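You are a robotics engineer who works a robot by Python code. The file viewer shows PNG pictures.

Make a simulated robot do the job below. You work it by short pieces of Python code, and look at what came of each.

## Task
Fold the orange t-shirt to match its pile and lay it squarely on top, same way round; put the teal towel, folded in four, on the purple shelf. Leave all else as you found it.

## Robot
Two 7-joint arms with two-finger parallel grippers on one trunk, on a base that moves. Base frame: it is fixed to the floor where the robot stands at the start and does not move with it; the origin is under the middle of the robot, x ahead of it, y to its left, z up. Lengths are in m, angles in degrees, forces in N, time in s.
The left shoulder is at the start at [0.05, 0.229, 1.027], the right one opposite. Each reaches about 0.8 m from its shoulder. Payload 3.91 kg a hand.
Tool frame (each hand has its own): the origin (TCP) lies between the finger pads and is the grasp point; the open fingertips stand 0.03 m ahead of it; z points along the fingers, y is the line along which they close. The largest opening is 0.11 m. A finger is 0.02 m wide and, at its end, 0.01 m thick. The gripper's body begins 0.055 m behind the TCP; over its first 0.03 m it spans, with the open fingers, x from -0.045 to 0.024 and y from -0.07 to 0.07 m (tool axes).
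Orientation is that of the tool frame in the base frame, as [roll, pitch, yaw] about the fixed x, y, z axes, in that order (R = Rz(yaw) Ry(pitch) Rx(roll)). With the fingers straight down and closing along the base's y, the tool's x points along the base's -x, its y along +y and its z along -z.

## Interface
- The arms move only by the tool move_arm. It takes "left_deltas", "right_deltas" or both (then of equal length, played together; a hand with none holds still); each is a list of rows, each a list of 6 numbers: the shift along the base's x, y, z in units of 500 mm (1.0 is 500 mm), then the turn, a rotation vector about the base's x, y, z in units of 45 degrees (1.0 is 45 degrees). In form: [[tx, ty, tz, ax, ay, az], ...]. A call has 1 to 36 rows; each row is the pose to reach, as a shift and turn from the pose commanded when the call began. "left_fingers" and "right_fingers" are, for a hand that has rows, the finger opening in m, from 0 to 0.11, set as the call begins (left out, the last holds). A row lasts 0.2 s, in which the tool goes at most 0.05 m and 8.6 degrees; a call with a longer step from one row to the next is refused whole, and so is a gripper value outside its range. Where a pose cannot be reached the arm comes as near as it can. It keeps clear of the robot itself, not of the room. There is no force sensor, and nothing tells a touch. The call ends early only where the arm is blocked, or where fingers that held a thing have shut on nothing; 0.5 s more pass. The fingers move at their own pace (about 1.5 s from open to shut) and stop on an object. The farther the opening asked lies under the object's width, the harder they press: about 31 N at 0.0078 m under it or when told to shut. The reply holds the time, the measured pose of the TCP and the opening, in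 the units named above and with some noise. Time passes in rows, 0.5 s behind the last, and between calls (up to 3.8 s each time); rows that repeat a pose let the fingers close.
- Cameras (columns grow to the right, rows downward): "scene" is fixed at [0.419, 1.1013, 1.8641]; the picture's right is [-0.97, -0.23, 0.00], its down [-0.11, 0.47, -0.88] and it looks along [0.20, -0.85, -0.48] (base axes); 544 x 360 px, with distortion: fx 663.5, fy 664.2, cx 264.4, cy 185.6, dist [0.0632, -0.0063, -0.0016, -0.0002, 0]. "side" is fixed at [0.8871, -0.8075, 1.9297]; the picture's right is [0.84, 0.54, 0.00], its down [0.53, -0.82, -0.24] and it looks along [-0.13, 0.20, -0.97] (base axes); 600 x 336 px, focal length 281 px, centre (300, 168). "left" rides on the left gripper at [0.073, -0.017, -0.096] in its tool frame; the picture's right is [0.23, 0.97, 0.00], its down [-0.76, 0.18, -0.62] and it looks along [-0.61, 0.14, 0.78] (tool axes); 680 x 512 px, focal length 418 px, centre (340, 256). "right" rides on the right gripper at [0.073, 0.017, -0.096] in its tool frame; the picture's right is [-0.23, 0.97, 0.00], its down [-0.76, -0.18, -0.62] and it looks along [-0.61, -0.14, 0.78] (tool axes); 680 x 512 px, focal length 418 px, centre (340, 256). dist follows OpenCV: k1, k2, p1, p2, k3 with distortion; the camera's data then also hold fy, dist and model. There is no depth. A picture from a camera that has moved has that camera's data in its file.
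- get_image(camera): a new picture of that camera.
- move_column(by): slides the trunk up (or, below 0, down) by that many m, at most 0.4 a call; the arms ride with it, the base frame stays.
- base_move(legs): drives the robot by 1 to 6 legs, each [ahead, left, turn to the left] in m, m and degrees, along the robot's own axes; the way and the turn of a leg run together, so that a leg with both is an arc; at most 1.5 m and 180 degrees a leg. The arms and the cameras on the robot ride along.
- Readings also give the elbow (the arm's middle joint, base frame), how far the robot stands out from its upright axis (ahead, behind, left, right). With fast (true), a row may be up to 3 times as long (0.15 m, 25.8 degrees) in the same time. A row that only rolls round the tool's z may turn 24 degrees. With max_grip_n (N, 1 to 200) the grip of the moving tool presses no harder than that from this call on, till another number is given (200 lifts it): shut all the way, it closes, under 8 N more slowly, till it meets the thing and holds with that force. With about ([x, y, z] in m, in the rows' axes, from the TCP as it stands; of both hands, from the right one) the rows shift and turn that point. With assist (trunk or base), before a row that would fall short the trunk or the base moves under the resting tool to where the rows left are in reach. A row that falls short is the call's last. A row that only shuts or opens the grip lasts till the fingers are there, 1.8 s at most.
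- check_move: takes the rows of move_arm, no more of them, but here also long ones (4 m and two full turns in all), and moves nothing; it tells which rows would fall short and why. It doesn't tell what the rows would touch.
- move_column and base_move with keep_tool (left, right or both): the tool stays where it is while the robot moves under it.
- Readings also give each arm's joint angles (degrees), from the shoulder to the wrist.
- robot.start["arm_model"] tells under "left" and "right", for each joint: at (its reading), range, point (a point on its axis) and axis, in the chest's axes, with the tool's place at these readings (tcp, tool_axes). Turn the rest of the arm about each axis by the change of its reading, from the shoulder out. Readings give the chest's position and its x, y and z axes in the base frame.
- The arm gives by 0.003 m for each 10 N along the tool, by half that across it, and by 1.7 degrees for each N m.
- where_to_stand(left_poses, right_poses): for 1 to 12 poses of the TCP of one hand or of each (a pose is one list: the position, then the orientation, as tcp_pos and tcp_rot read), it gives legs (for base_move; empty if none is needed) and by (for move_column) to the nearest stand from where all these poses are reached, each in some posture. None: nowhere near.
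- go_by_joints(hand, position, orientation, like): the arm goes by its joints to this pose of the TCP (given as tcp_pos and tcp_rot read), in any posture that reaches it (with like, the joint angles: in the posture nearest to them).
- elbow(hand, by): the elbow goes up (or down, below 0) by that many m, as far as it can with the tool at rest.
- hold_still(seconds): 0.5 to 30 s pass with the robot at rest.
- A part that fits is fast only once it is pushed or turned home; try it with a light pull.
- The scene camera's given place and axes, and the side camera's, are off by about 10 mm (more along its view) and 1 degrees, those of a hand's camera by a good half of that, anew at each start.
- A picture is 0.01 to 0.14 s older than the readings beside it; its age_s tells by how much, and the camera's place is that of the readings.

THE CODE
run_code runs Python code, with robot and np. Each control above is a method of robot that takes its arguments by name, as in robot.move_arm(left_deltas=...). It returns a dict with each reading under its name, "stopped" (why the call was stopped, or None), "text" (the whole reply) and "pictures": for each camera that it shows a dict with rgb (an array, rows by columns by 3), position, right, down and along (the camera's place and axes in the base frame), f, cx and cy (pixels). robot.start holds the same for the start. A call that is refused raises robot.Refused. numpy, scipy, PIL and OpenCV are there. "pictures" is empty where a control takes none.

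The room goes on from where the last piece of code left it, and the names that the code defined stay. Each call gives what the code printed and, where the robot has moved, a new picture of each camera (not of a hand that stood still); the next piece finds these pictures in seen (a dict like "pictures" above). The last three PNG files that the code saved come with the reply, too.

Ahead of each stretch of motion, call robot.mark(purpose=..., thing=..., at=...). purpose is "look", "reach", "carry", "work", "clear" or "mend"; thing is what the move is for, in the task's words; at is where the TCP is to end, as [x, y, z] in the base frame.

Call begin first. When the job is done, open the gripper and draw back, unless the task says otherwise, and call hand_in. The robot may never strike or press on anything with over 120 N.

Request:
begin()

```text
The code runs in /workdir/runs/start0.
t: 0.0
left_tcp_pos: [0.4781, 0.0304, 0.9857]
left_tcp_rot: [-179.8, -0.2, 179.8]
left_width: 0.11
left_joint angles: [104.1, 15.1, -82.7, 79.3, -78.0, 103.0, -113.6]
left_elbow: [0.3451, 0.2901, 1.1039]
right_tcp_pos: [0.324, -0.2599, 0.9641]
right_tcp_rot: [179.8, 0.2, -179.7]
right_width: 0.11
right_joint angles: [127.2, 67.7, -103.8, 128.1, -66.4, 97.6, -120.1]
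right_elbow: [0.1609, -0.5091, 1.1049]
trunk travel left (down, up): [-0.247, 0.256]
robot x, y, heading: [-0.0001, -0.0015, -0.0]
stands out: [0.52, 0.3, 0.36, 0.57]
chest position: [0.0, 0.0001, 1.0269]
chest axes: [[1.0, 0.0, 0.0], [0.0, 1.0, 0.0], [0.0, 0.0, 1.0]]
at 0 s; pictures: scene, right, left, side
```

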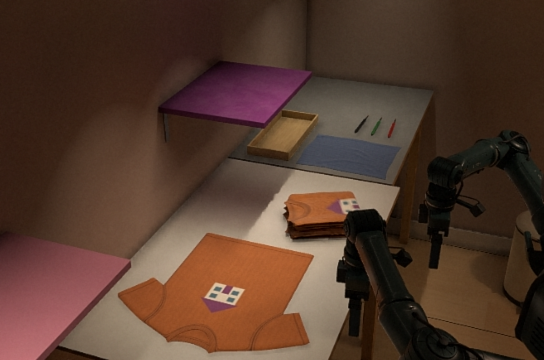

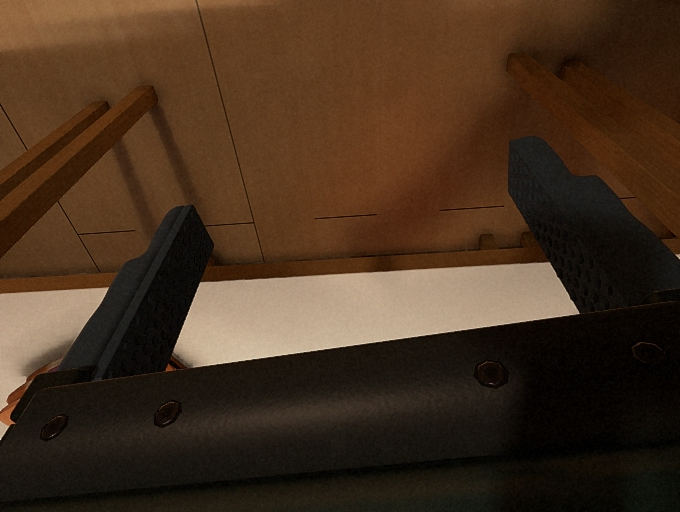

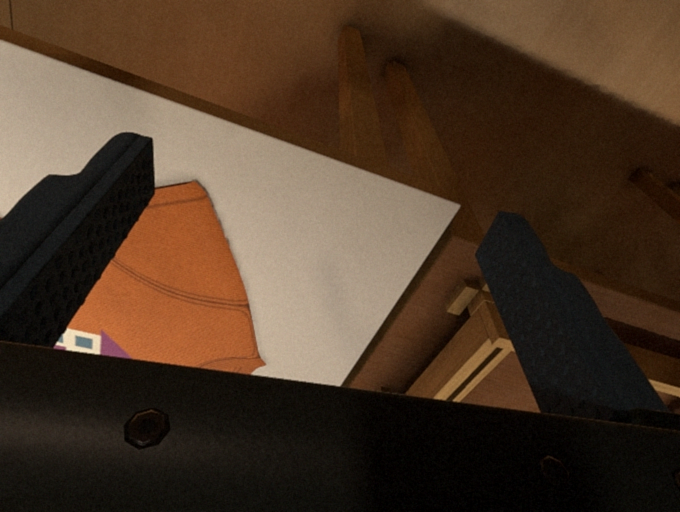

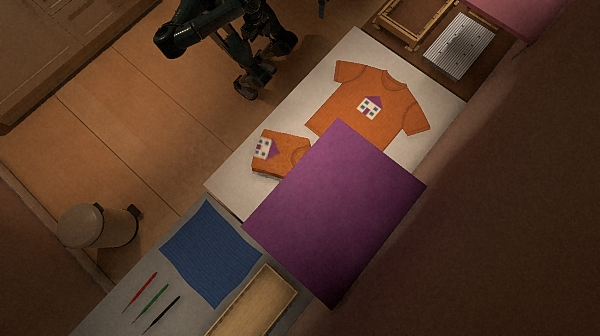

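```python
from PIL import Image
import cv2, json
S=robot.start
print(S.keys())
for k,v in S['pictures'].items():
    print(k,{a:(b if a!='rgb' else b.shape) for a,b in v.items()})
def save(img,name,sc=2,box=None):
    im=Image.fromarray(img)
    if box is not None: im=im.crop(box)
    im=im.resize((int(im.width*sc),int(im.height*sc)),Image.LANCZOS); im.save(name)
def bright(img,g=0.65):
    return (255*(img/255.)**g).astype(np.uint8)
save(bright(S['pictures']['scene']['rgb']),'scene0.png',3)
save(bright(S['pictures']['side']['rgb']),'side0.png',3)
print(S['arm_model'])
print(S['text'])
```

```text
dict_keys(['stopped', 'text', 't', 'left_tcp_pos', 'left_tcp_rot', 'left_width', 'left_joint angles', 'left_elbow', 'right_tcp_pos', 'right_tcp_rot', 'right_width', 'right_joint angles', 'right_elbow', 'trunk travel left (down, up)', 'robot x, y, heading', 'stands out', 'chest position', 'chest axes', 'pictures', 'arm_model'])
scene {'position': array([0.419 , 1.1013, 1.8641]), 'right': array([-0.9742, -0.2258,  0.    ]), 'down': array([-0.1082,  0.467 , -0.8776]), 'along': array([ 0.1981, -0.8549, -0.4794]), 'f': 663.5, 'cx': 264.4, 'cy': 185.6, 'fy': 664.2, 'dist': array([ 0.0632, -0.0063, -0.0016, -0.0002,  0.    ]), 'model': 'radial', 'age_s': 0.104, 'rgb': (360, 544, 3)}
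right {'position': array([ 0.2499, -0.244 ,  1.0595]), 'right': array([0.2201, 0.9755, 0.0026]), 'down': array([ 0.7608, -0.1734,  0.6253]), 'along': array([ 0.6105, -0.1356, -0.7804]), 'f': 418.3, 'cx': 340.0, 'cy': 256.0, 'age_s': 0.1, 'rgb': (512, 680, 3)}
left {'position': array([0.4054, 0.0148, 1.0816]), 'right': array([-0.2256,  0.9743, -0.0043]), 'down': array([0.7646, 0.1798, 0.6189]), 'along': array([ 0.6037,  0.1363, -0.7855]), 'f': 418.3, 'cx': 340.0, 'cy': 256.0, 'age_s': 0.099, 'rgb': (512, 680, 3)}
side {'position': array([ 0.8871, -0.8075,  1.9297]), 'right': array([0.8407, 0.5415, 0.    ]), 'down': array([ 0.5261, -0.8168, -0.2365]), 'along': array([-0.1281,  0.1989, -0.9716]), 'f': 281.2, 'cx': 300.0, 'cy': 168.0, 'age_s': 0.112, 'rgb': (336, 600, 3)}
{'left': {'at': [104.13, 15.05, -82.71, 79.3, -77.99, 102.98, -113.64], 'range': [[-66.0, 170.0], [-23.0, 147.0], [-147.0, 147.0], [2.0, 144.0], [-164.0, 164.0], [-115.0, 115.0], [-172.0, 172.0]], 'point': [[0.05, 0.1646, 0.0], [0.05, 0.229, 0.0], [0.1371, 0.2532, 0.0219], [0.3447, 0.2904, 0.0768], [0.3996, 0.2133, 0.1025], [0.4789, 0.0311, 0.1487], [0.4787, 0.0309, 0.0937]], 'axis': [[0.0, -1.0, 0.0], [-0.2442, 0.0, 0.9697], [-0.9364, -0.2597, -0.2358], [0.2742, -0.1226, -0.9538], [-0.3889, 0.893, -0.2266], [0.9173, 0.3981, -0.0056], [0.0043, 0.0042, 1.0]], 'slides': [False, False, False, False, False, False, False], 'tcp': [0.4781, 0.0303, -0.0413], 'tool_axes': [[-1.0, 0.0032, 0.0043], [0.0032, 1.0, -0.0042], [-0.0043, -0.0042, -1.0]]}, 'right': {'at': [127.23, 67.74, -103.85, 128.06, -66.38, 97.61, -120.07], 'range': [[-66.0, 170.0], [-23.0, 147.0], [-147.0, 147.0], [2.0, 144.0], [-164.0, 164.0], [-115.0, 115.0], [-172.0, 172.0]], 'point': [[0.05, -0.1646, 0.0], [0.05, -0.229, 0.0], [0.0781, -0.3151, 0.0213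], [0.1607, -0.5085, 0.0781], [0.2232, -0.436, 0.0992], [0.3235, -0.2605, 0.1271], [0.3237, -0.2604, 0.0721]], 'axis': [[0.0, -1.0, 0.0], [0.605, 0.0, -0.7962], [0.3017, -0.9255, 0.2292], [-0.411, 0.0907, 0.9071], [0.4914, 0.8602, 0.1366], [-0.8682, 0.4962, -0.0013], [0.0033, 0.003, -1.0]], 'slides': [False, False, False, False, False, False, False], 'tcp': [0.3241, -0.2599, -0.0629], 'tool_axes': [[-1.0, -0.0056, -0.0033], [-0.0057, 1.0, 0.003], [0.0033, 0.003, -1.0]]}}
t: 0.0
left_tcp_pos: [0.4781, 0.0304, 0.9857]
left_tcp_rot: [-179.8, -0.2, 179.8]
left_width: 0.11
left_joint angles: [104.1, 15.1, -82.7, 79.3, -78.0, 103.0, -113.6]
left_elbow: [0.3451, 0.2901, 1.1039]
right_tcp_pos: [0.324, -0.2599, 0.9641]
right_tcp_rot: [179.8, 0.2, -179.7]
right_width: 0.11
right_joint angles: [127.2, 67.7, -103.8, 128.1, -66.4, 97.6, -120.1]
right_elbow: [0.1609, -0.5091, 1.1049]
trunk travel left (down, up): [-0.247, 0.256]
robot x, y, heading: [-0.0001, -0.0015, -0.0]
stands out: [0.52, 0.3, 0.36, 0.57]
chest position: [0.0, 0.0001, 1.0269]
chest axes: [[1.0, 0.0, 0.0], [0.0, 1.0, 0.0], [0.0, 0.0, 1.0]]
at 0 s; pictures: scene0.png, side0.png
```

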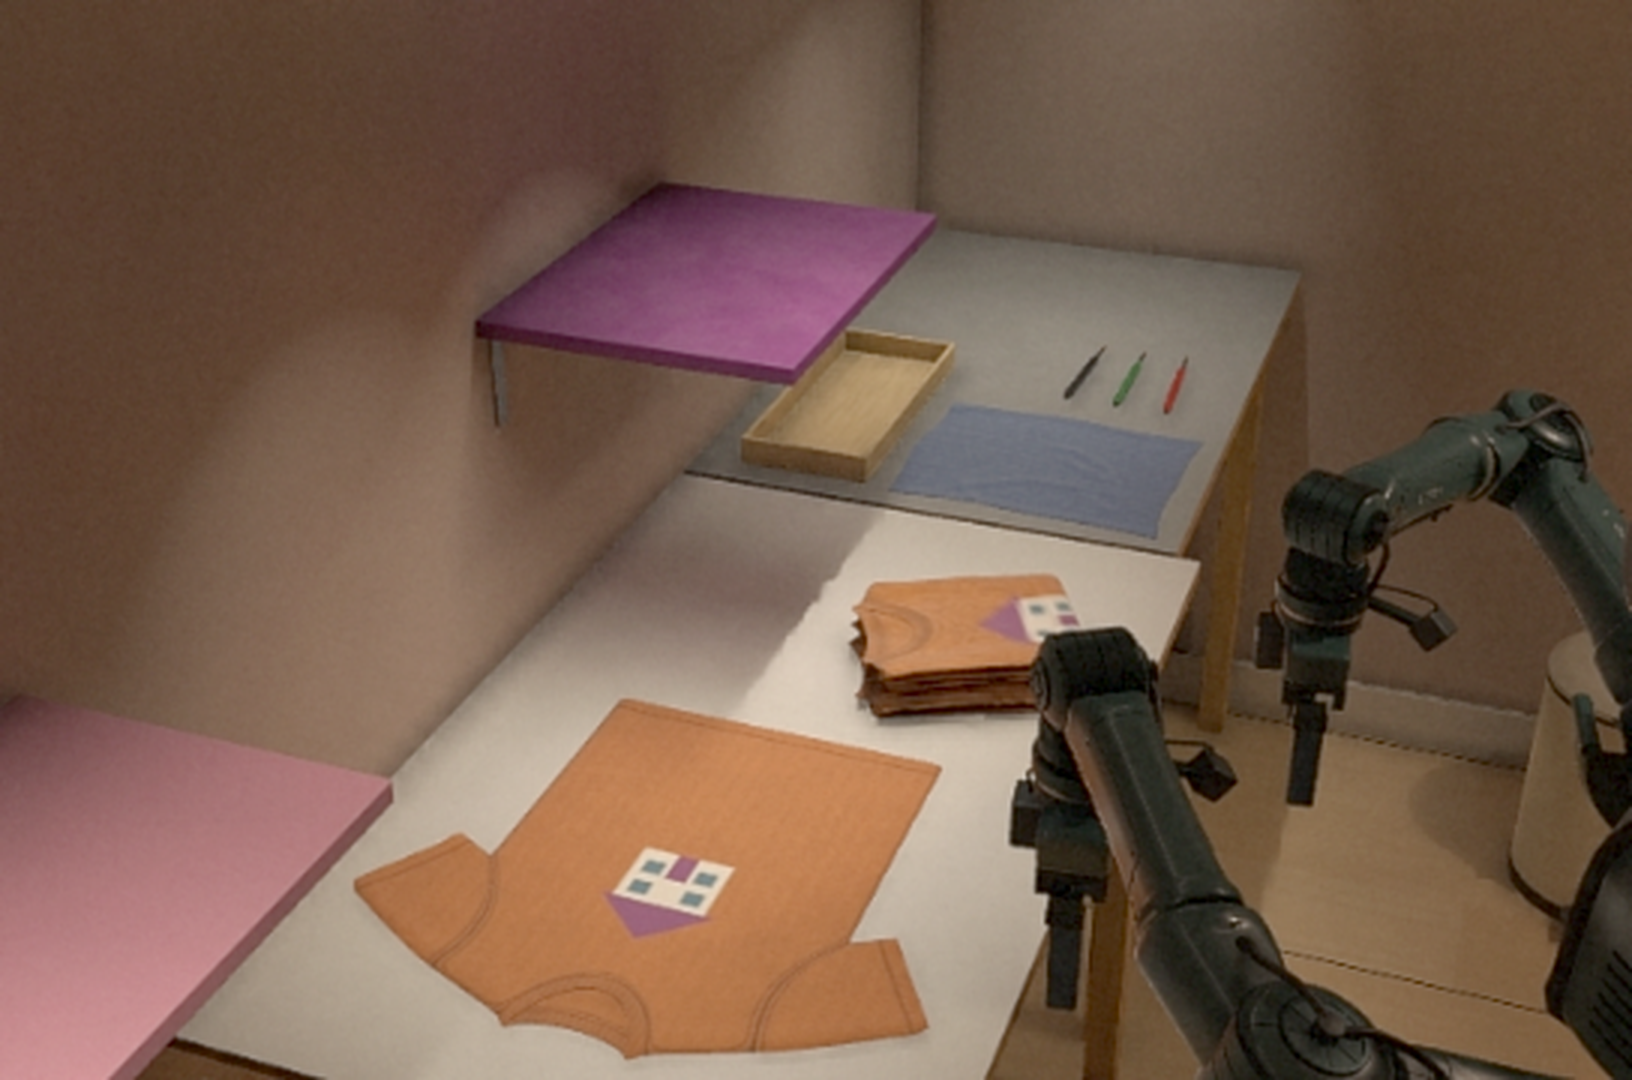

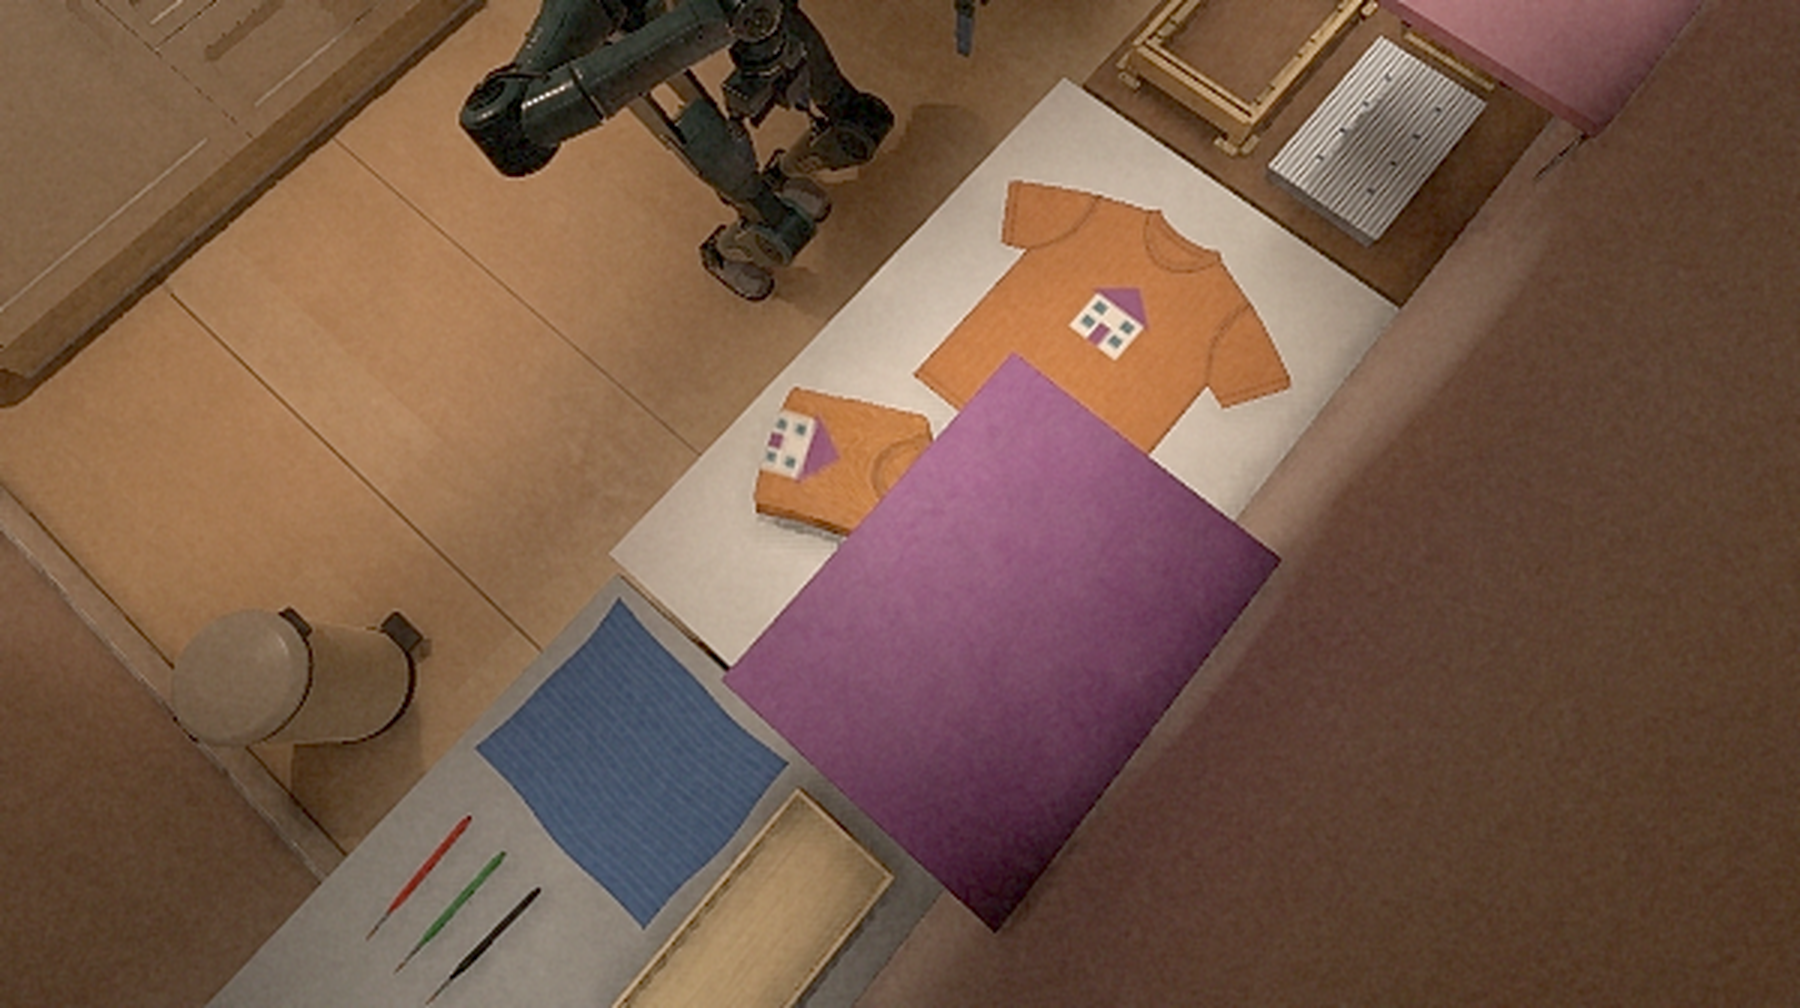

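```python
def ray(cam,u,v):
    K=np.array([[cam['f'],0,cam['cx']],[0,cam.get('fy',cam['f']),cam['cy']],[0,0,1.]])
    d=cam.get('dist',None)
    if d is not None:
        p=cv2.undistortPoints(np.array([[[u,v]]],float),K,np.array(d,float))[0,0]
    else: p=[(u-cam['cx'])/cam['f'],(v-cam['cy'])/cam['f']]
    r=p[0]*np.array(cam['right'])+p[1]*np.array(cam['down'])+np.array(cam['along'])
    return np.array(cam['position'],float), r/np.linalg.norm(r)
def onz(cam,u,v,z):
    o,r=ray(cam,u,v); return o+r*(z-o[2])/r[2]
def proj(cam,P):
    P=np.atleast_2d(np.array(P,float)); d=P-np.array(cam['position'])
    x=d@np.array(cam['right']); y=d@np.array(cam['down']); z=d@np.array(cam['along'])
    x=x/z;y=y/z
    if cam.get('dist',None) is not None:
        k1,k2,p1,p2,k3=cam['dist']; r2=x*x+y*y; k=1+k1*r2+k2*r2**2+k3*r2**3
        x,y=x*k+2*p1*x*y+p2*(r2+2*x*x), y*k+p1*(r2+2*y*y)+2*p2*x*y
    return np.stack([cam['cx']+cam['f']*x,cam['cy']+cam.get('fy',cam['f'])*y],-1)
def tri(*obs):
    A=np.zeros((3,3));b=np.zeros(3);rs=[]
    for cam,u,v in obs:
        o,r=ray(cam,u,v);M=np.eye(3)-np.outer(r,r);A+=M;b+=M@o;rs.append((o,M))
    p=np.linalg.solve(A,b)
    return p,[float(np.linalg.norm(M@(p-o))) for o,M in rs]
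np.set_printoptions(precision=4,suppress=True,linewidth=150)
P0=S['pictures']; sc=P0['scene']; sd=P0['side']
pairs={'tablecorner near right':((1199,562),(610,553)),
'shirt hem near':((941,767),(915,375)),
'sleeve near top':((928,1028),(1010,181)),
'sleeve near bottom':((897,940),(1003,243)),
'armpit near':((850,941),(1027,250)),
'neck near':((629,1058),(1160,210)),
'neck far':((502,1023),(1219,252)),
'sleeve far top':((355,884),(1291,384)),
'sleeve far bot':((459,834),(1224,407)),
'armpit far':((493,855),(1208,387)),
'house roof tip':((636,937),(1139,289)),
'towel near-left':((1157,537),(620,597)),
'towel near-right':((1203,442),(477,747)),
'towel far-right':((953,405),(644,929)),
'towel far-left':((890,489),(789,764)),
'shelf front-left':((795,370),(1015,353)),
'shelf front-right':((936,214),(723,681)),
'shelf back-left':((477,320),(1280,558)),
'shelf back-right':((660,183),(996,933)),
'pile roof':((981,625),(838,453)),
'tray':((866,460),(800,790)),
}
for k,(a,b) in pairs.items():
    p,e=tri((sc,a[0]/3-.33,a[1]/3-.33),(sd,b[0]/3-.33,b[1]/3-.33)); print(k,p,np.round(e,4))
for n,c,pts in (('scene',sc,[(350,157),(340,200),(385,140),(230,260),(240,90)]),('side',sd,[(210,252),(240,170),(130,300),(340,100),(330,180)])):
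    for u,v in pts: print(n,u,v,c['rgb'][v-3:v+4,u-3:u+4].reshape(-1,3).mean(0))
```

```text
tablecorner near right [ 0.4324 -0.8494  0.8139] [0.0142 0.0142]
shirt hem near [ 0.6419 -0.4102  0.8107] [0.0117 0.0117]
sleeve near top [ 0.5944 -0.0666  0.807 ] [0.0104 0.0104]
sleeve near bottom [ 0.638  -0.1626  0.8078] [0.0121 0.0121]
armpit near [ 0.6746 -0.1533  0.8078] [0.0114 0.0114]
neck near [0.8097 0.0127 0.8053] [0.0096 0.0096]
neck far [ 0.9169 -0.0025  0.806 ] [0.0093 0.0093]
sleeve far top [ 1.0984 -0.1351  0.8096] [0.01 0.01]
sleeve far bot [ 1.0358 -0.2173  0.8118] [0.0087 0.0087]
armpit far [ 1.001  -0.2011  0.807 ] [0.0111 0.0111]
house roof tip [ 0.8457 -0.1203  0.8084] [0.0103 0.0103]
towel near-left [ 0.4811 -0.8894  0.8183] [0.0146 0.0146]
towel near-right [ 0.4446 -1.1402  0.8214] [0.0155 0.0155]
towel far-right [ 0.7547 -1.1937  0.82  ] [0.0107 0.0107]
towel far-left [ 0.7913 -0.942   0.8207] [0.0131 0.0131]
shelf front-left [ 0.79   -0.4669  1.171 ] [0.0081 0.0081]
shelf front-right [ 0.7342 -0.8727  1.18  ] [0.0093 0.0093]
shelf back-left [ 1.0982 -0.5102  1.1744] [0.0053 0.0053]
shelf back-right [ 1.0419 -0.9148  1.1799] [0.0056 0.0056]
pile roof [ 0.6297 -0.5776  0.8679] [0.0097 0.0097]
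tray [ 0.8225 -0.9563  0.8483] [0.0125 0.0125]
scene 350 157 [69.2857 71.2653 80.9592]
scene 340 200 [155.8571 107.7143  88.0612]
scene 385 140 [95.7143 86.1429 74.898 ]
scene 230 260 [171.5918  93.3878  48.6531]
scene 240 90 [94.8163 41.5918 73.1633]
side 210 252 [37.3265 47.6531 65.4898]
side 240 170 [168.7959 144.2449 122.    ]
side 130 300 [89.9796 61.9592 51.9388]
side 340 100 [169.4082  85.9184  38.7959]
side 330 180 [117.2653  59.102   88.2857]
at 0 s; pictures: none, as the robot has not moved
```

```python
from PIL import ImageDraw
def zoom(img,box,scale,name,g=0.7,step=10):
    im=Image.fromarray(bright(img,g)).crop(box).resize((int((box[2]-box[0])*scale),int((box[3]-box[1])*scale)),Image.BICUBIC)
    d=ImageDraw.Draw(im)
    for x in range((box[0]//step+1)*step,box[2],step):
        X=(x-box[0]+.5)*scale; d.line([(X,0),(X,8)],fill=(255,255,0)); d.text((X+2,8),str(x),fill=(255,255,0))
    for y in range((box[1]//step+1)*step,box[3],step):
        Y=(y-box[1]+.5)*scale; d.line([(0,Y),(8,Y)],fill=(255,255,0)); d.text((10,Y-5),str(y),fill=(255,255,0))
    im.save(name)
# average several frames to cut grain
def avg(camname,n=6):
    ims=[];
    for i in range(n):
        r=robot.get_image(camera=camname); c=r['pictures'][camname]; ims.append(c['rgb'].astype(float))
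    c=dict(c); c['rgb']=np.mean(ims,0).round().astype(np.uint8); return c
A0={k:avg(k,4) for k in ('scene','side','left','right')}
zoom(A0['scene']['rgb'],(260,110,420,260),8,'a.png')
zoom(A0['side']['rgb'],(230,40,450,200),7,'b.png')
zoom(A0['left']['rgb'],(0,0,680,420),2.2,'c.png',g=0.55,step=50)
print(robot.get_image(camera='side')['text'])
```

```text
taken
at 0 s; pictures: a.png, b.png, c.png
```

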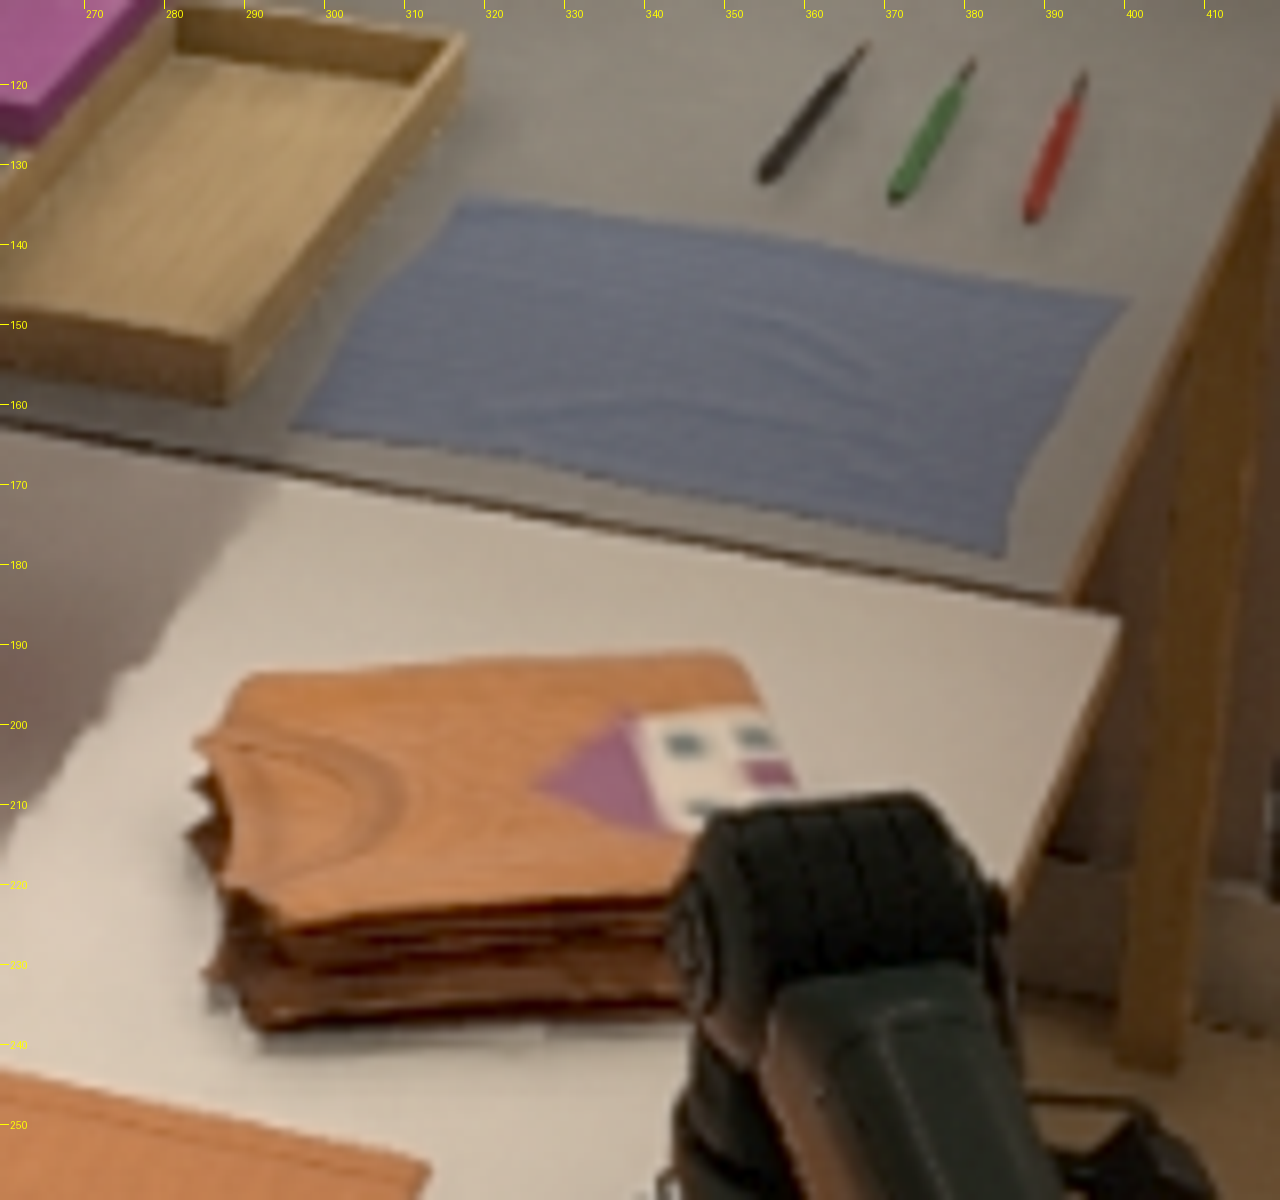

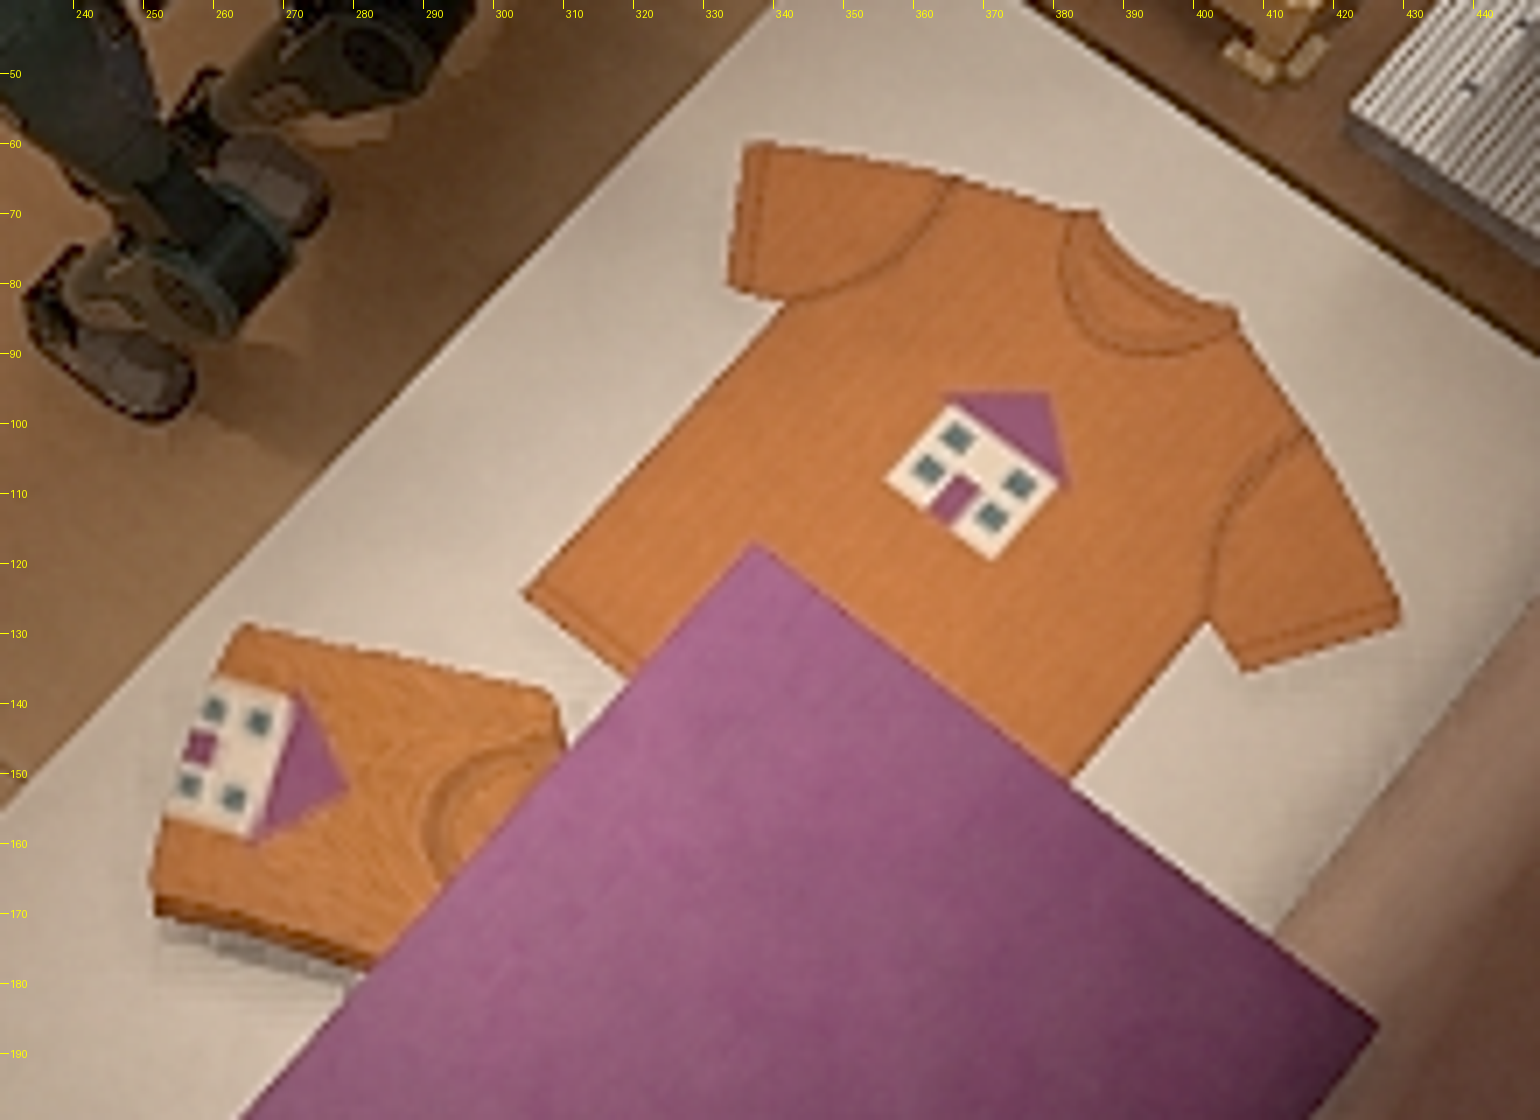

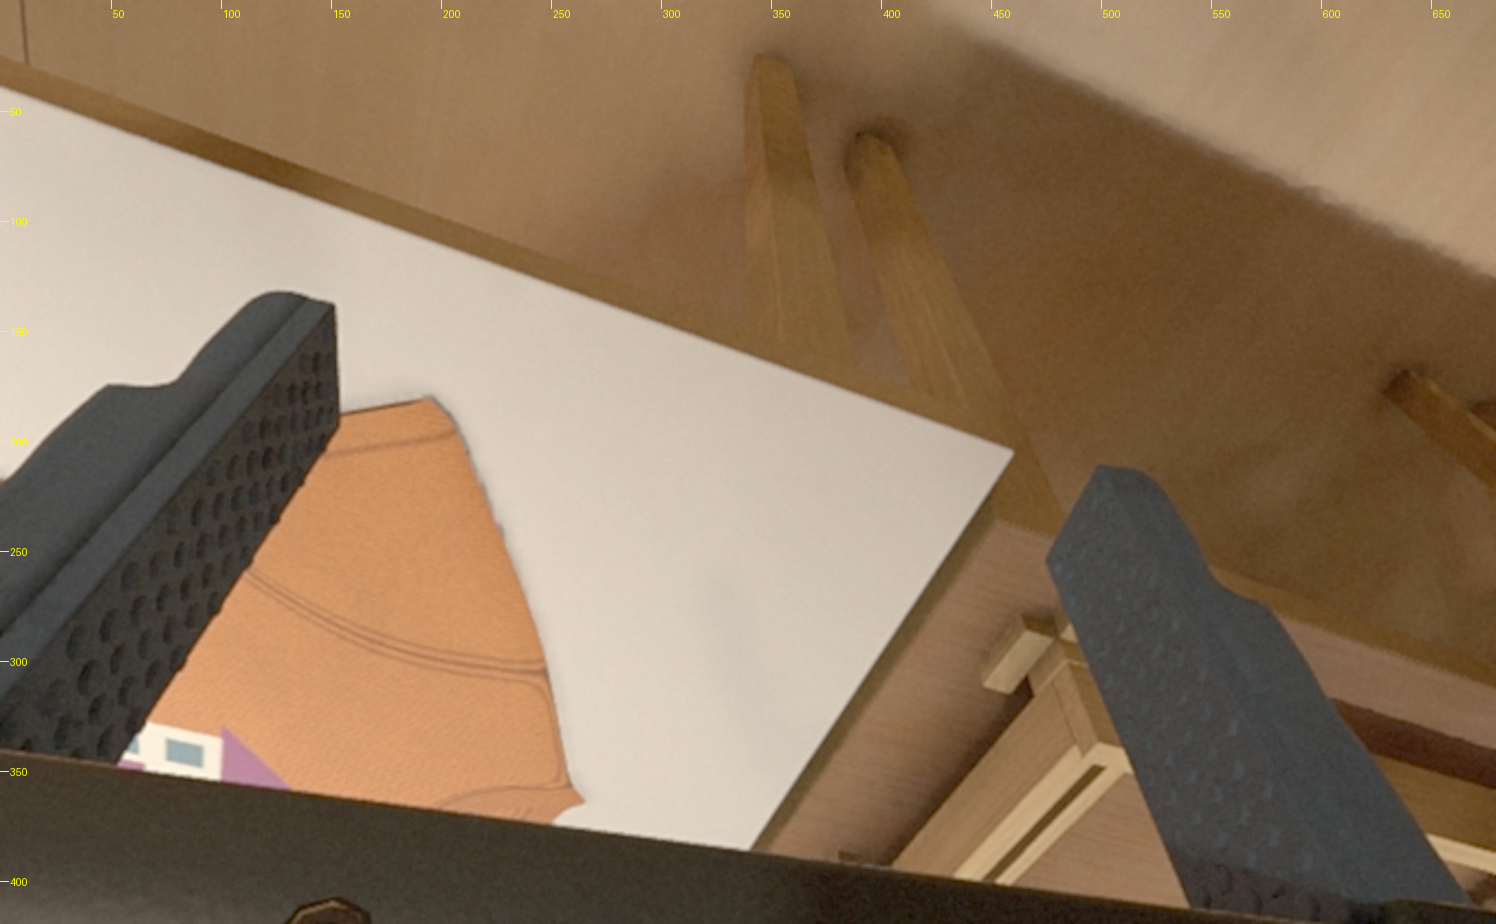

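```python
zoom(A0['scene']['rgb'],(100,220,400,360),5.5,'a.png')
zoom(A0['side']['rgb'],(290,0,600,120),5.5,'b.png',g=0.55)
zoom(A0['right']['rgb'],(0,0,680,450),2.2,'c.png',g=0.55,step=50)
```

```text
at 0 s; pictures: a.png, b.png, c.png
```

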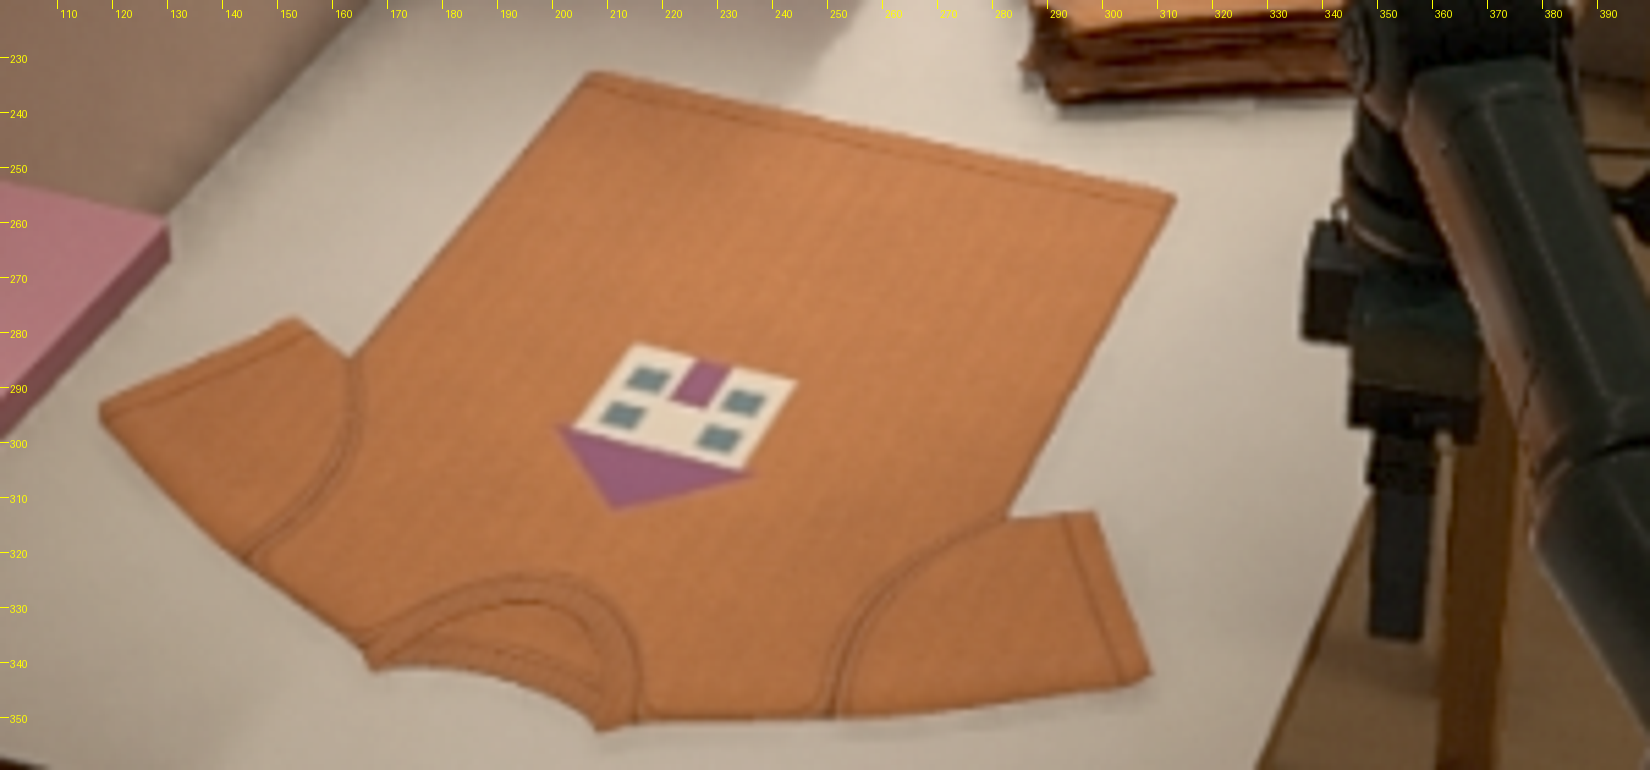

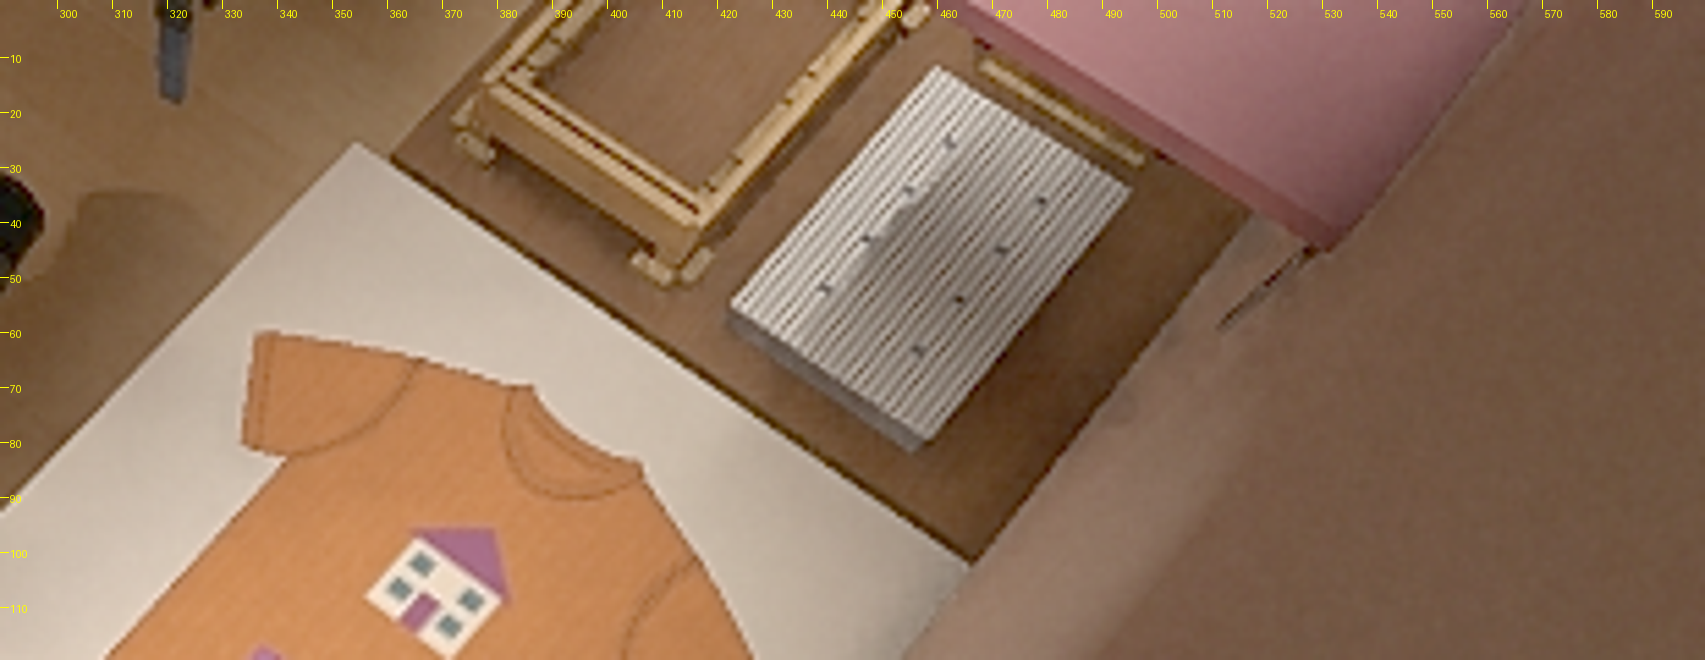

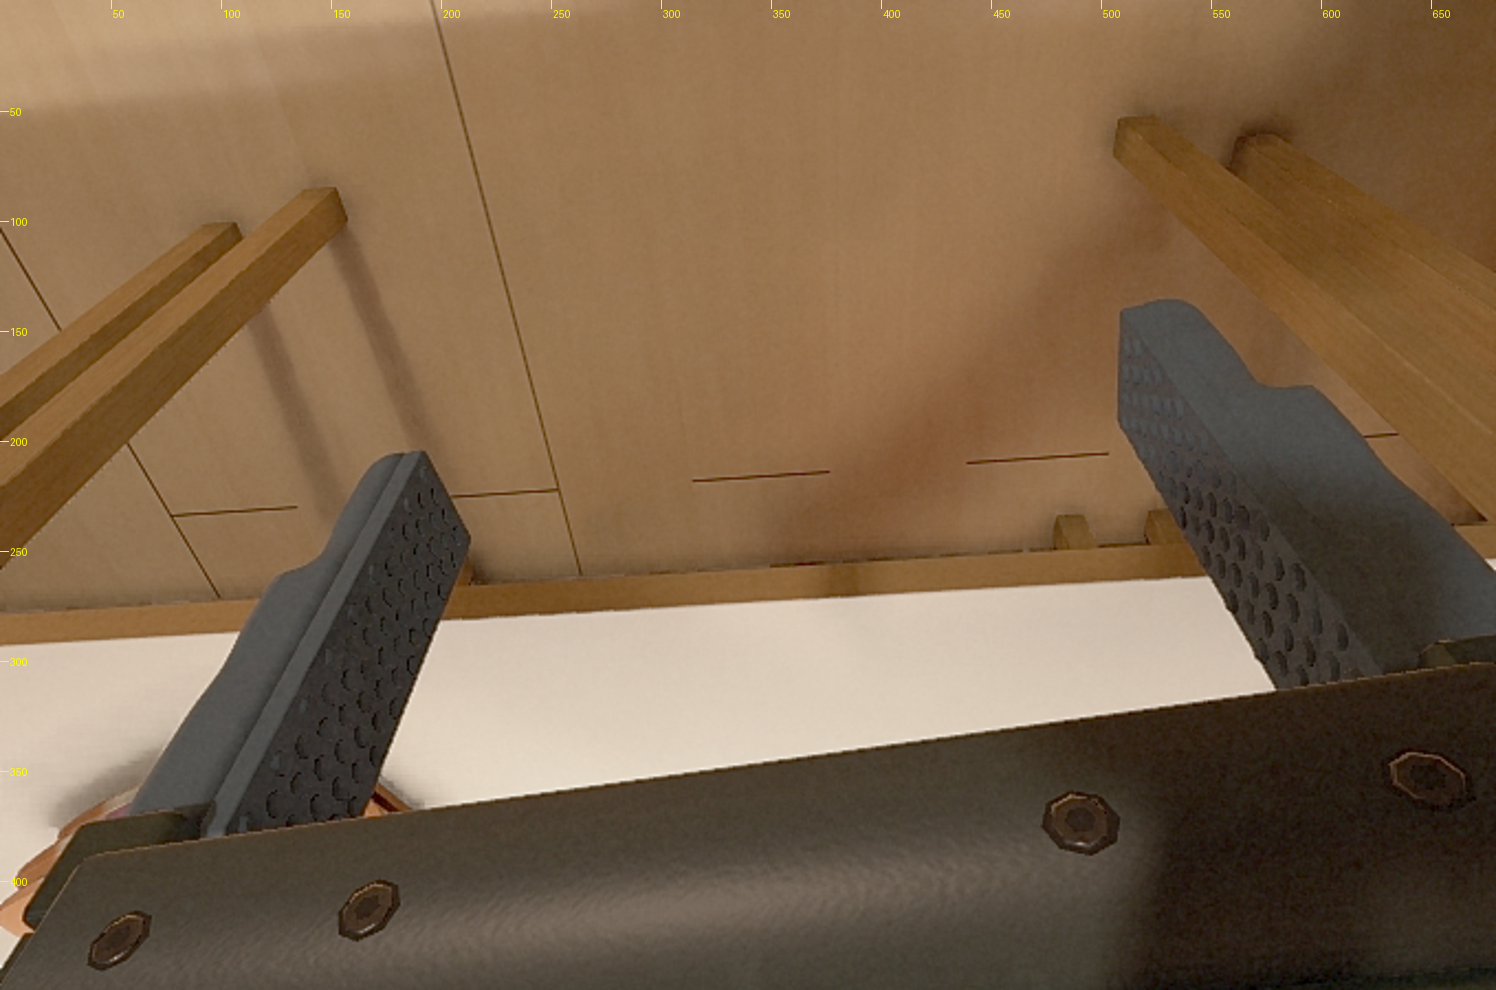

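```python
from scipy.spatial.transform import Rotation as Rot
from scipy.optimize import least_squares
def Rm(rpy): return Rot.from_euler('xyz',rpy,degrees=True).as_matrix()
def adj(cam,p):
    # p: shift (3) and turn (3) in the camera's own axes
    B=np.stack([cam['right'],cam['down'],cam['along']],1); U,_,Vt=np.linalg.svd(B); B=U@Vt
    c=dict(cam); c['position']=np.array(cam['position'])+B@p[:3]; B2=B@Rot.from_rotvec(p[3:6]).as_matrix()
    c['right'],c['down'],c['along']=B2[:,0],B2[:,1],B2[:,2]; return c
sdb=lambda X,Y:(230+X/7,40+Y/7)
sdb2=lambda X,Y:(290+X/5.5,Y/5.5)
sca=lambda X,Y:(100+X/5.5,220+Y/5.5)
sca8=lambda X,Y:(260+X/8,110+Y/8)
h=lambda X,Y:(X/2.2,Y/2.2)
t3=lambda X,Y:(X/3,Y/3)
# name: (kind, {cam:uv})
OBS={
'slv_n_top':('s',{'side':sdb(745,142),'scene':sca(1153,675),'left':h(432,395)}),
'slv_n_bot':('s',{'side':sdb(727,288),'scene':sca(1096,511)}),
'pit_n':('s',{'side':sdb(783,304),'scene':sca(1007,518)}),
'neck_n':('s',{'side':sdb(1098,210),'scene':sca(597,732),'left':h(585,802)}),
'neck_f':('s',{'side':sdb(1236,310),'scene':sca(372,672)}),
'slv_f_top':('s',{'side':sdb(1403,620),'scene':sca(97,410)}),
'slv_f_bot':('s',{'side':sdb(1244,673),'scene':sca(294,316)}),
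'pit_f':('s',{'side':sdb(1208,622),'scene':sca(350,358)}),
'hem_n':('s',{'side':sdb(522,594),'scene':sca(1178,196)}),
'roof':('s',{'side':sdb(1050,393),'scene':sca(613,511)}),
'roof_n':('s',{'side':sdb(941,396),'scene':sca(757,474),'left':h(223,725)}),
'roof_f':('s',{'side':sdb(1071,492),'scene':sca(553,423)}),
'hb_n':('s',{'side':sdb(886,479),'scene':sca(798,381)}),
'hb_f':('s',{'side':sdb(992,561),'scene':sca(636,343)}),
'w1':('s',{'side':sdb(957,437),'scene':sca(719,439),'left':h(185,753)}),
'w2':('s',{'side':sdb(929,468),'scene':sca(742,402)}),
'w3':('s',{'side':sdb(1020,485),'scene':sca(623,415)}),
'w4':('s',{'side':sdb(992,517),'scene':sca(648,379)}),
'tab_nl':('t',{'side':sdb2(357,142),'left':h(1014,452)}),
'tab_nr':('t',{'side':t3(610,553),'scene':sca8(1122,618)}),
'pw3':('f',{'side':sdb(233,798),'scene':sca8(685,745)}),
'pw4':('f',{'side':sdb(189,785),'scene':sca8(756,737)}),
'proof':('f',{'side':sdb(349,787),'scene':sca8(530,783)}),
'sh_fl':('h',{'side':sdb(755,541),'scene':t3(795,370)}),
'sh_bl':('h',{'side':sdb(1380,1025),'scene':t3(477,320)}),
'sh_fr':('h',{'side':t3(723,681),'scene':t3(936,214)}),
'sh_br':('h',{'side':t3(996,933),'scene':t3(660,183)}),
'bl1':('f',{'side':t3(620,597),'scene':sca8(1005,557)}),
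'bl2':('f',{'side':t3(477,747),'scene':sca8(1132,298)}),
'bl3':('f',{'side':t3(644,929),'scene':sca8(458,198)}),
'bl4':('f',{'side':t3(789,764),'scene':sca8(288,429)}),
}
def toolpt(side,p,R=S): return np.array(R[side+'_tcp_pos'])+Rm(R[side+'_tcp_rot'])@np.array(p)
FIX=[('left',toolpt('left',[.01,-.055,.03]),h(335,303),3),('left',toolpt('left',[-.01,-.055,.03]),h(341,418),3),
('left',toolpt('left',[.01,.055,.03]),h(1098,466),3),('left',toolpt('left',[-.01,.055,.03]),h(1046,562),3),
('right',toolpt('right',[.01,-.055,.03]),h(424,452),3),('right',toolpt('right',[-.01,-.055,.03]),h(470,541),3),
('right',toolpt('right',[.01,.055,.03]),h(1120,312),3),('right',toolpt('right',[-.01,.055,.03]),h(1118,425),3),
('scene',toolpt('left',[0,.063,.03]),sca(1395,640),2),('scene',toolpt('right',[0,.063,.03]),t3(1300,805),2),
('side',toolpt('left',[0,-.058,.03]),sdb2(171,102),1.5)]
for c,P,uv,s in FIX: print(c,proj(P0[c],P)[0],np.array(uv))
names=list(OBS); cams=['scene','side','left','right']
x0=np.zeros(24+2+3*len(names)); x0[24]=.8;x0[25]=1.17
for i,n in enumerate(names): x0[26+3*i:29+3*i]=tri(*[(P0[c],*uv) for c,uv in OBS[n][1].items()])[0]
def res(x):
    C={c:adj(P0[c],x[6*i:6*i+6]) for i,c in enumerate(cams)}; r=[]
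    for i,c in enumerate(cams):
        k=1 if i<2 else .55
        r+=list(x[6*i:6*i+3]/(np.array([.007,.007,.012])*k))+list(x[6*i+3:6*i+6]/(np.radians(.8)*k))
    for i,n in enumerate(names):
        P=x[26+3*i:29+3*i]; kind,o=OBS[n]
        for c,uv in o.items(): r+=list((proj(C[c],P)[0]-uv)/(.5 if c!='left' else 1.5))
        if kind=='s': r.append((P[2]-x[24]-.003)/.0005)
        if kind=='t': r.append((P[2]-x[24])/.0005)
        if kind=='h': r.append((P[2]-x[25])/.0005)
    for c,P,uv,s in FIX: r+=list((proj(C[c],P)[0]-uv)/s)
    return np.array(r)
sol=least_squares(res,x0); X=sol.x
print(sol.cost,X[:24].reshape(4,6),X[24:26])
cov=np.linalg.inv(sol.jac.T@sol.jac); print('sd z',np.sqrt(cov[24,24]),'sd pt',np.sqrt(np.diag(cov)[26:29]))
PT={n:X[26+3*i:29+3*i] for i,n in enumerate(names)}
for n in names: print(n,PT[n])
CAL={c:X[6*i:6*i+6] for i,c in enumerate(cams)}
print(res(X)[-22:])
```

```text
left [173.9938 137.3472] [152.2727 137.7273]
left [174.6658 191.922 ] [155. 190.]
left [497.2739 206.5331] [499.0909 211.8182]
left [473.1856 250.4824] [475.4545 255.4545]
right [182.8245 207.0529] [192.7273 205.4545]
right [206.6522 250.8433] [213.6364 245.9091]
right [505.2658 139.9268] [509.0909 141.8182]
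right [504.4136 194.1405] [508.1818 193.1818]
scene [350.8568 348.6591] [353.6364 336.3636]
scene [431.7889 281.0802] [433.3333 268.3333]
side [319.0498  16.399 ] [321.0909  18.5455]
17.94893396252381 [[ 0.0008  0.0033 -0.0057 -0.0131 -0.003   0.0078]
 [-0.0045  0.0007  0.009   0.0061 -0.0092  0.0033]
 [ 0.0016 -0.0025  0.0088 -0.0041  0.0068 -0.001 ]
 [-0.002   0.0007 -0.0028 -0.0011 -0.0008 -0.0035]] [0.7795 1.1466]
sd z 0.0028378847372937215 sd pt [0.0019 0.0017 0.0029]
slv_n_top [ 0.5854 -0.0555  0.7826]
slv_n_bot [ 0.6286 -0.154   0.7826]
pit_n [ 0.6663 -0.1422  0.7824]
neck_n [0.8055 0.0261 0.7823]
neck_f [0.9112 0.0114 0.7823]
slv_f_top [ 1.0974 -0.1259  0.7825]
slv_f_bot [ 1.0327 -0.2109  0.7827]
pit_f [ 0.9966 -0.1893  0.7823]
hem_n [ 0.6314 -0.4023  0.7825]
roof [ 0.8406 -0.1077  0.7825]
roof_n [ 0.7838 -0.1465  0.7825]
roof_f [ 0.8856 -0.1608  0.7826]
hb_n [ 0.7825 -0.2153  0.7826]
hb_f [ 0.8657 -0.2273  0.7825]
w1 [ 0.8074 -0.1663  0.7826]
w2 [ 0.8035 -0.1943  0.7826]
w3 [ 0.8558 -0.1736  0.7826]
w4 [ 0.8519 -0.2018  0.7826]
tab_nl [0.5613 0.1551 0.7795]
tab_nr [ 0.4183 -0.8489  0.7795]
pw3 [ 0.5716 -0.6169  0.8352]
pw4 [ 0.5461 -0.6246  0.8374]
proof [ 0.6243 -0.5756  0.8362]
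sh_fl [ 0.7823 -0.4589  1.1466]
sh_bl [ 1.097  -0.5048  1.1467]
sh_fr [ 0.726  -0.8744  1.1467]
sh_br [ 1.0399 -0.9184  1.1465]
bl1 [ 0.4681 -0.89    0.7802]
bl2 [ 0.4295 -1.1478  0.7809]
bl3 [ 0.7472 -1.2043  0.7764]
bl4 [ 0.7849 -0.9449  0.7786]
[ 0.2622 -0.8948  0.1385  1.1627  0.1023 -0.7383 -0.662   0.0675 -0.2434 -0.1419  0.3269  0.7679 -0.0373 -0.5334 -0.1618  0.0762 -0.3394 -0.0073
 -0.037   0.3916  0.8365 -1.0001]
at 0 s; pictures: none, as the robot has not moved
```

```python
ZT=0.7795
def cal(name,cam): return adj(cam,CAL[name])
def topview(cam,z,xr,yr,ppm=1500,name=None,g=0.7,grid=0.05,marks=()):
    # picture up = +x, picture left = +y
    H=int((xr[1]-xr[0])*ppm);W=int((yr[1]-yr[0])*ppm)
    xs=xr[1]-(np.arange(H)+.5)/ppm; ys=yr[1]-(np.arange(W)+.5)/ppm
    Xg,Yg=np.meshgrid(xs,ys,indexing='ij'); P=np.stack([Xg.ravel(),Yg.ravel(),np.full(Xg.size,z)],1)
    uv=proj(cam,P)-.5; beh=((P-cam['position'])@cam['along'])<0.01; uv[beh]=-99
    uv=uv.reshape(H,W,2).astype(np.float32)
    out=cv2.remap(bright(cam['rgb'],g),uv[...,0],uv[...,1],cv2.INTER_CUBIC)
    im=Image.fromarray(out); d=ImageDraw.Draw(im)
    if grid:
        for x in np.arange(np.ceil(xr[0]/grid)*grid,xr[1],grid):
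            Y=(xr[1]-x)*ppm; d.text((2,Y-5),'%.2f'%x,fill=(255,255,0))
            for y in np.arange(np.ceil(yr[0]/grid)*grid,yr[1],grid):
                Xp=(yr[1]-y)*ppm; d.line([(Xp-3,Y),(Xp+3,Y)],fill=(0,255,255)); d.line([(Xp,Y-3),(Xp,Y+3)],fill=(0,255,255))
        for y in np.arange(np.ceil(yr[0]/grid)*grid,yr[1],grid): d.text(((yr[1]-y)*ppm-12,2),'%.2f'%y,fill=(255,255,0))
    for m in marks:
        pts=[((yr[1]-p[1])*ppm,(xr[1]-p[0])*ppm) for p in m]
        if len(pts)==1: d.ellipse([pts[0][0]-4,pts[0][1]-4,pts[0][0]+4,pts[0][1]+4],outline=(0,255,0))
        else: d.line(pts,fill=(0,255,0))
    if name: im.save(name)
    return im
topview(cal('scene',A0['scene']),ZT+.003,(.35,1.25),(-1.0,.3),1200,'a.png')
a=topview(cal('scene',A0['scene']),.8365,(.45,.85),(-.8,-.4),2000); b=topview(cal('side',A0['side']),.8365,(.45,.85),(-.8,-.4),2000)
im=Image.new('RGB',(1600,800)); im.paste(a,(0,0)); im.paste(b,(800,0)); im.save('b.png')
csc=cal('scene',P0['scene']); csd=cal('side',P0['side'])
print('pink back',tri((csc,*t3(15,697)),(csd,*sdb2(1335,240))))
print('pink front',onz(csc,*sca(168,220),1.1466), onz(csc,*t3(15,697),1.1466), onz(csd,*sdb2(1335,240),1.1466))
print('hem far',onz(csc,*sca(590,70),ZT+.003),'table far left',onz(csd,*sdb2(972,565),ZT))
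```

```text
pink back (array([1.1858, 0.1215, 1.1191]), [0.0031474843442014446, 0.003147484344201479])
pink front [0.8864 0.1913 1.1466] [1.1616 0.1563 1.1466] [1.1723 0.087  1.1466]
hem far [ 0.9578 -0.4495  0.7825] table far left [1.1784 0.0713 0.7795]
at 0 s; pictures: a.png, b.png
```

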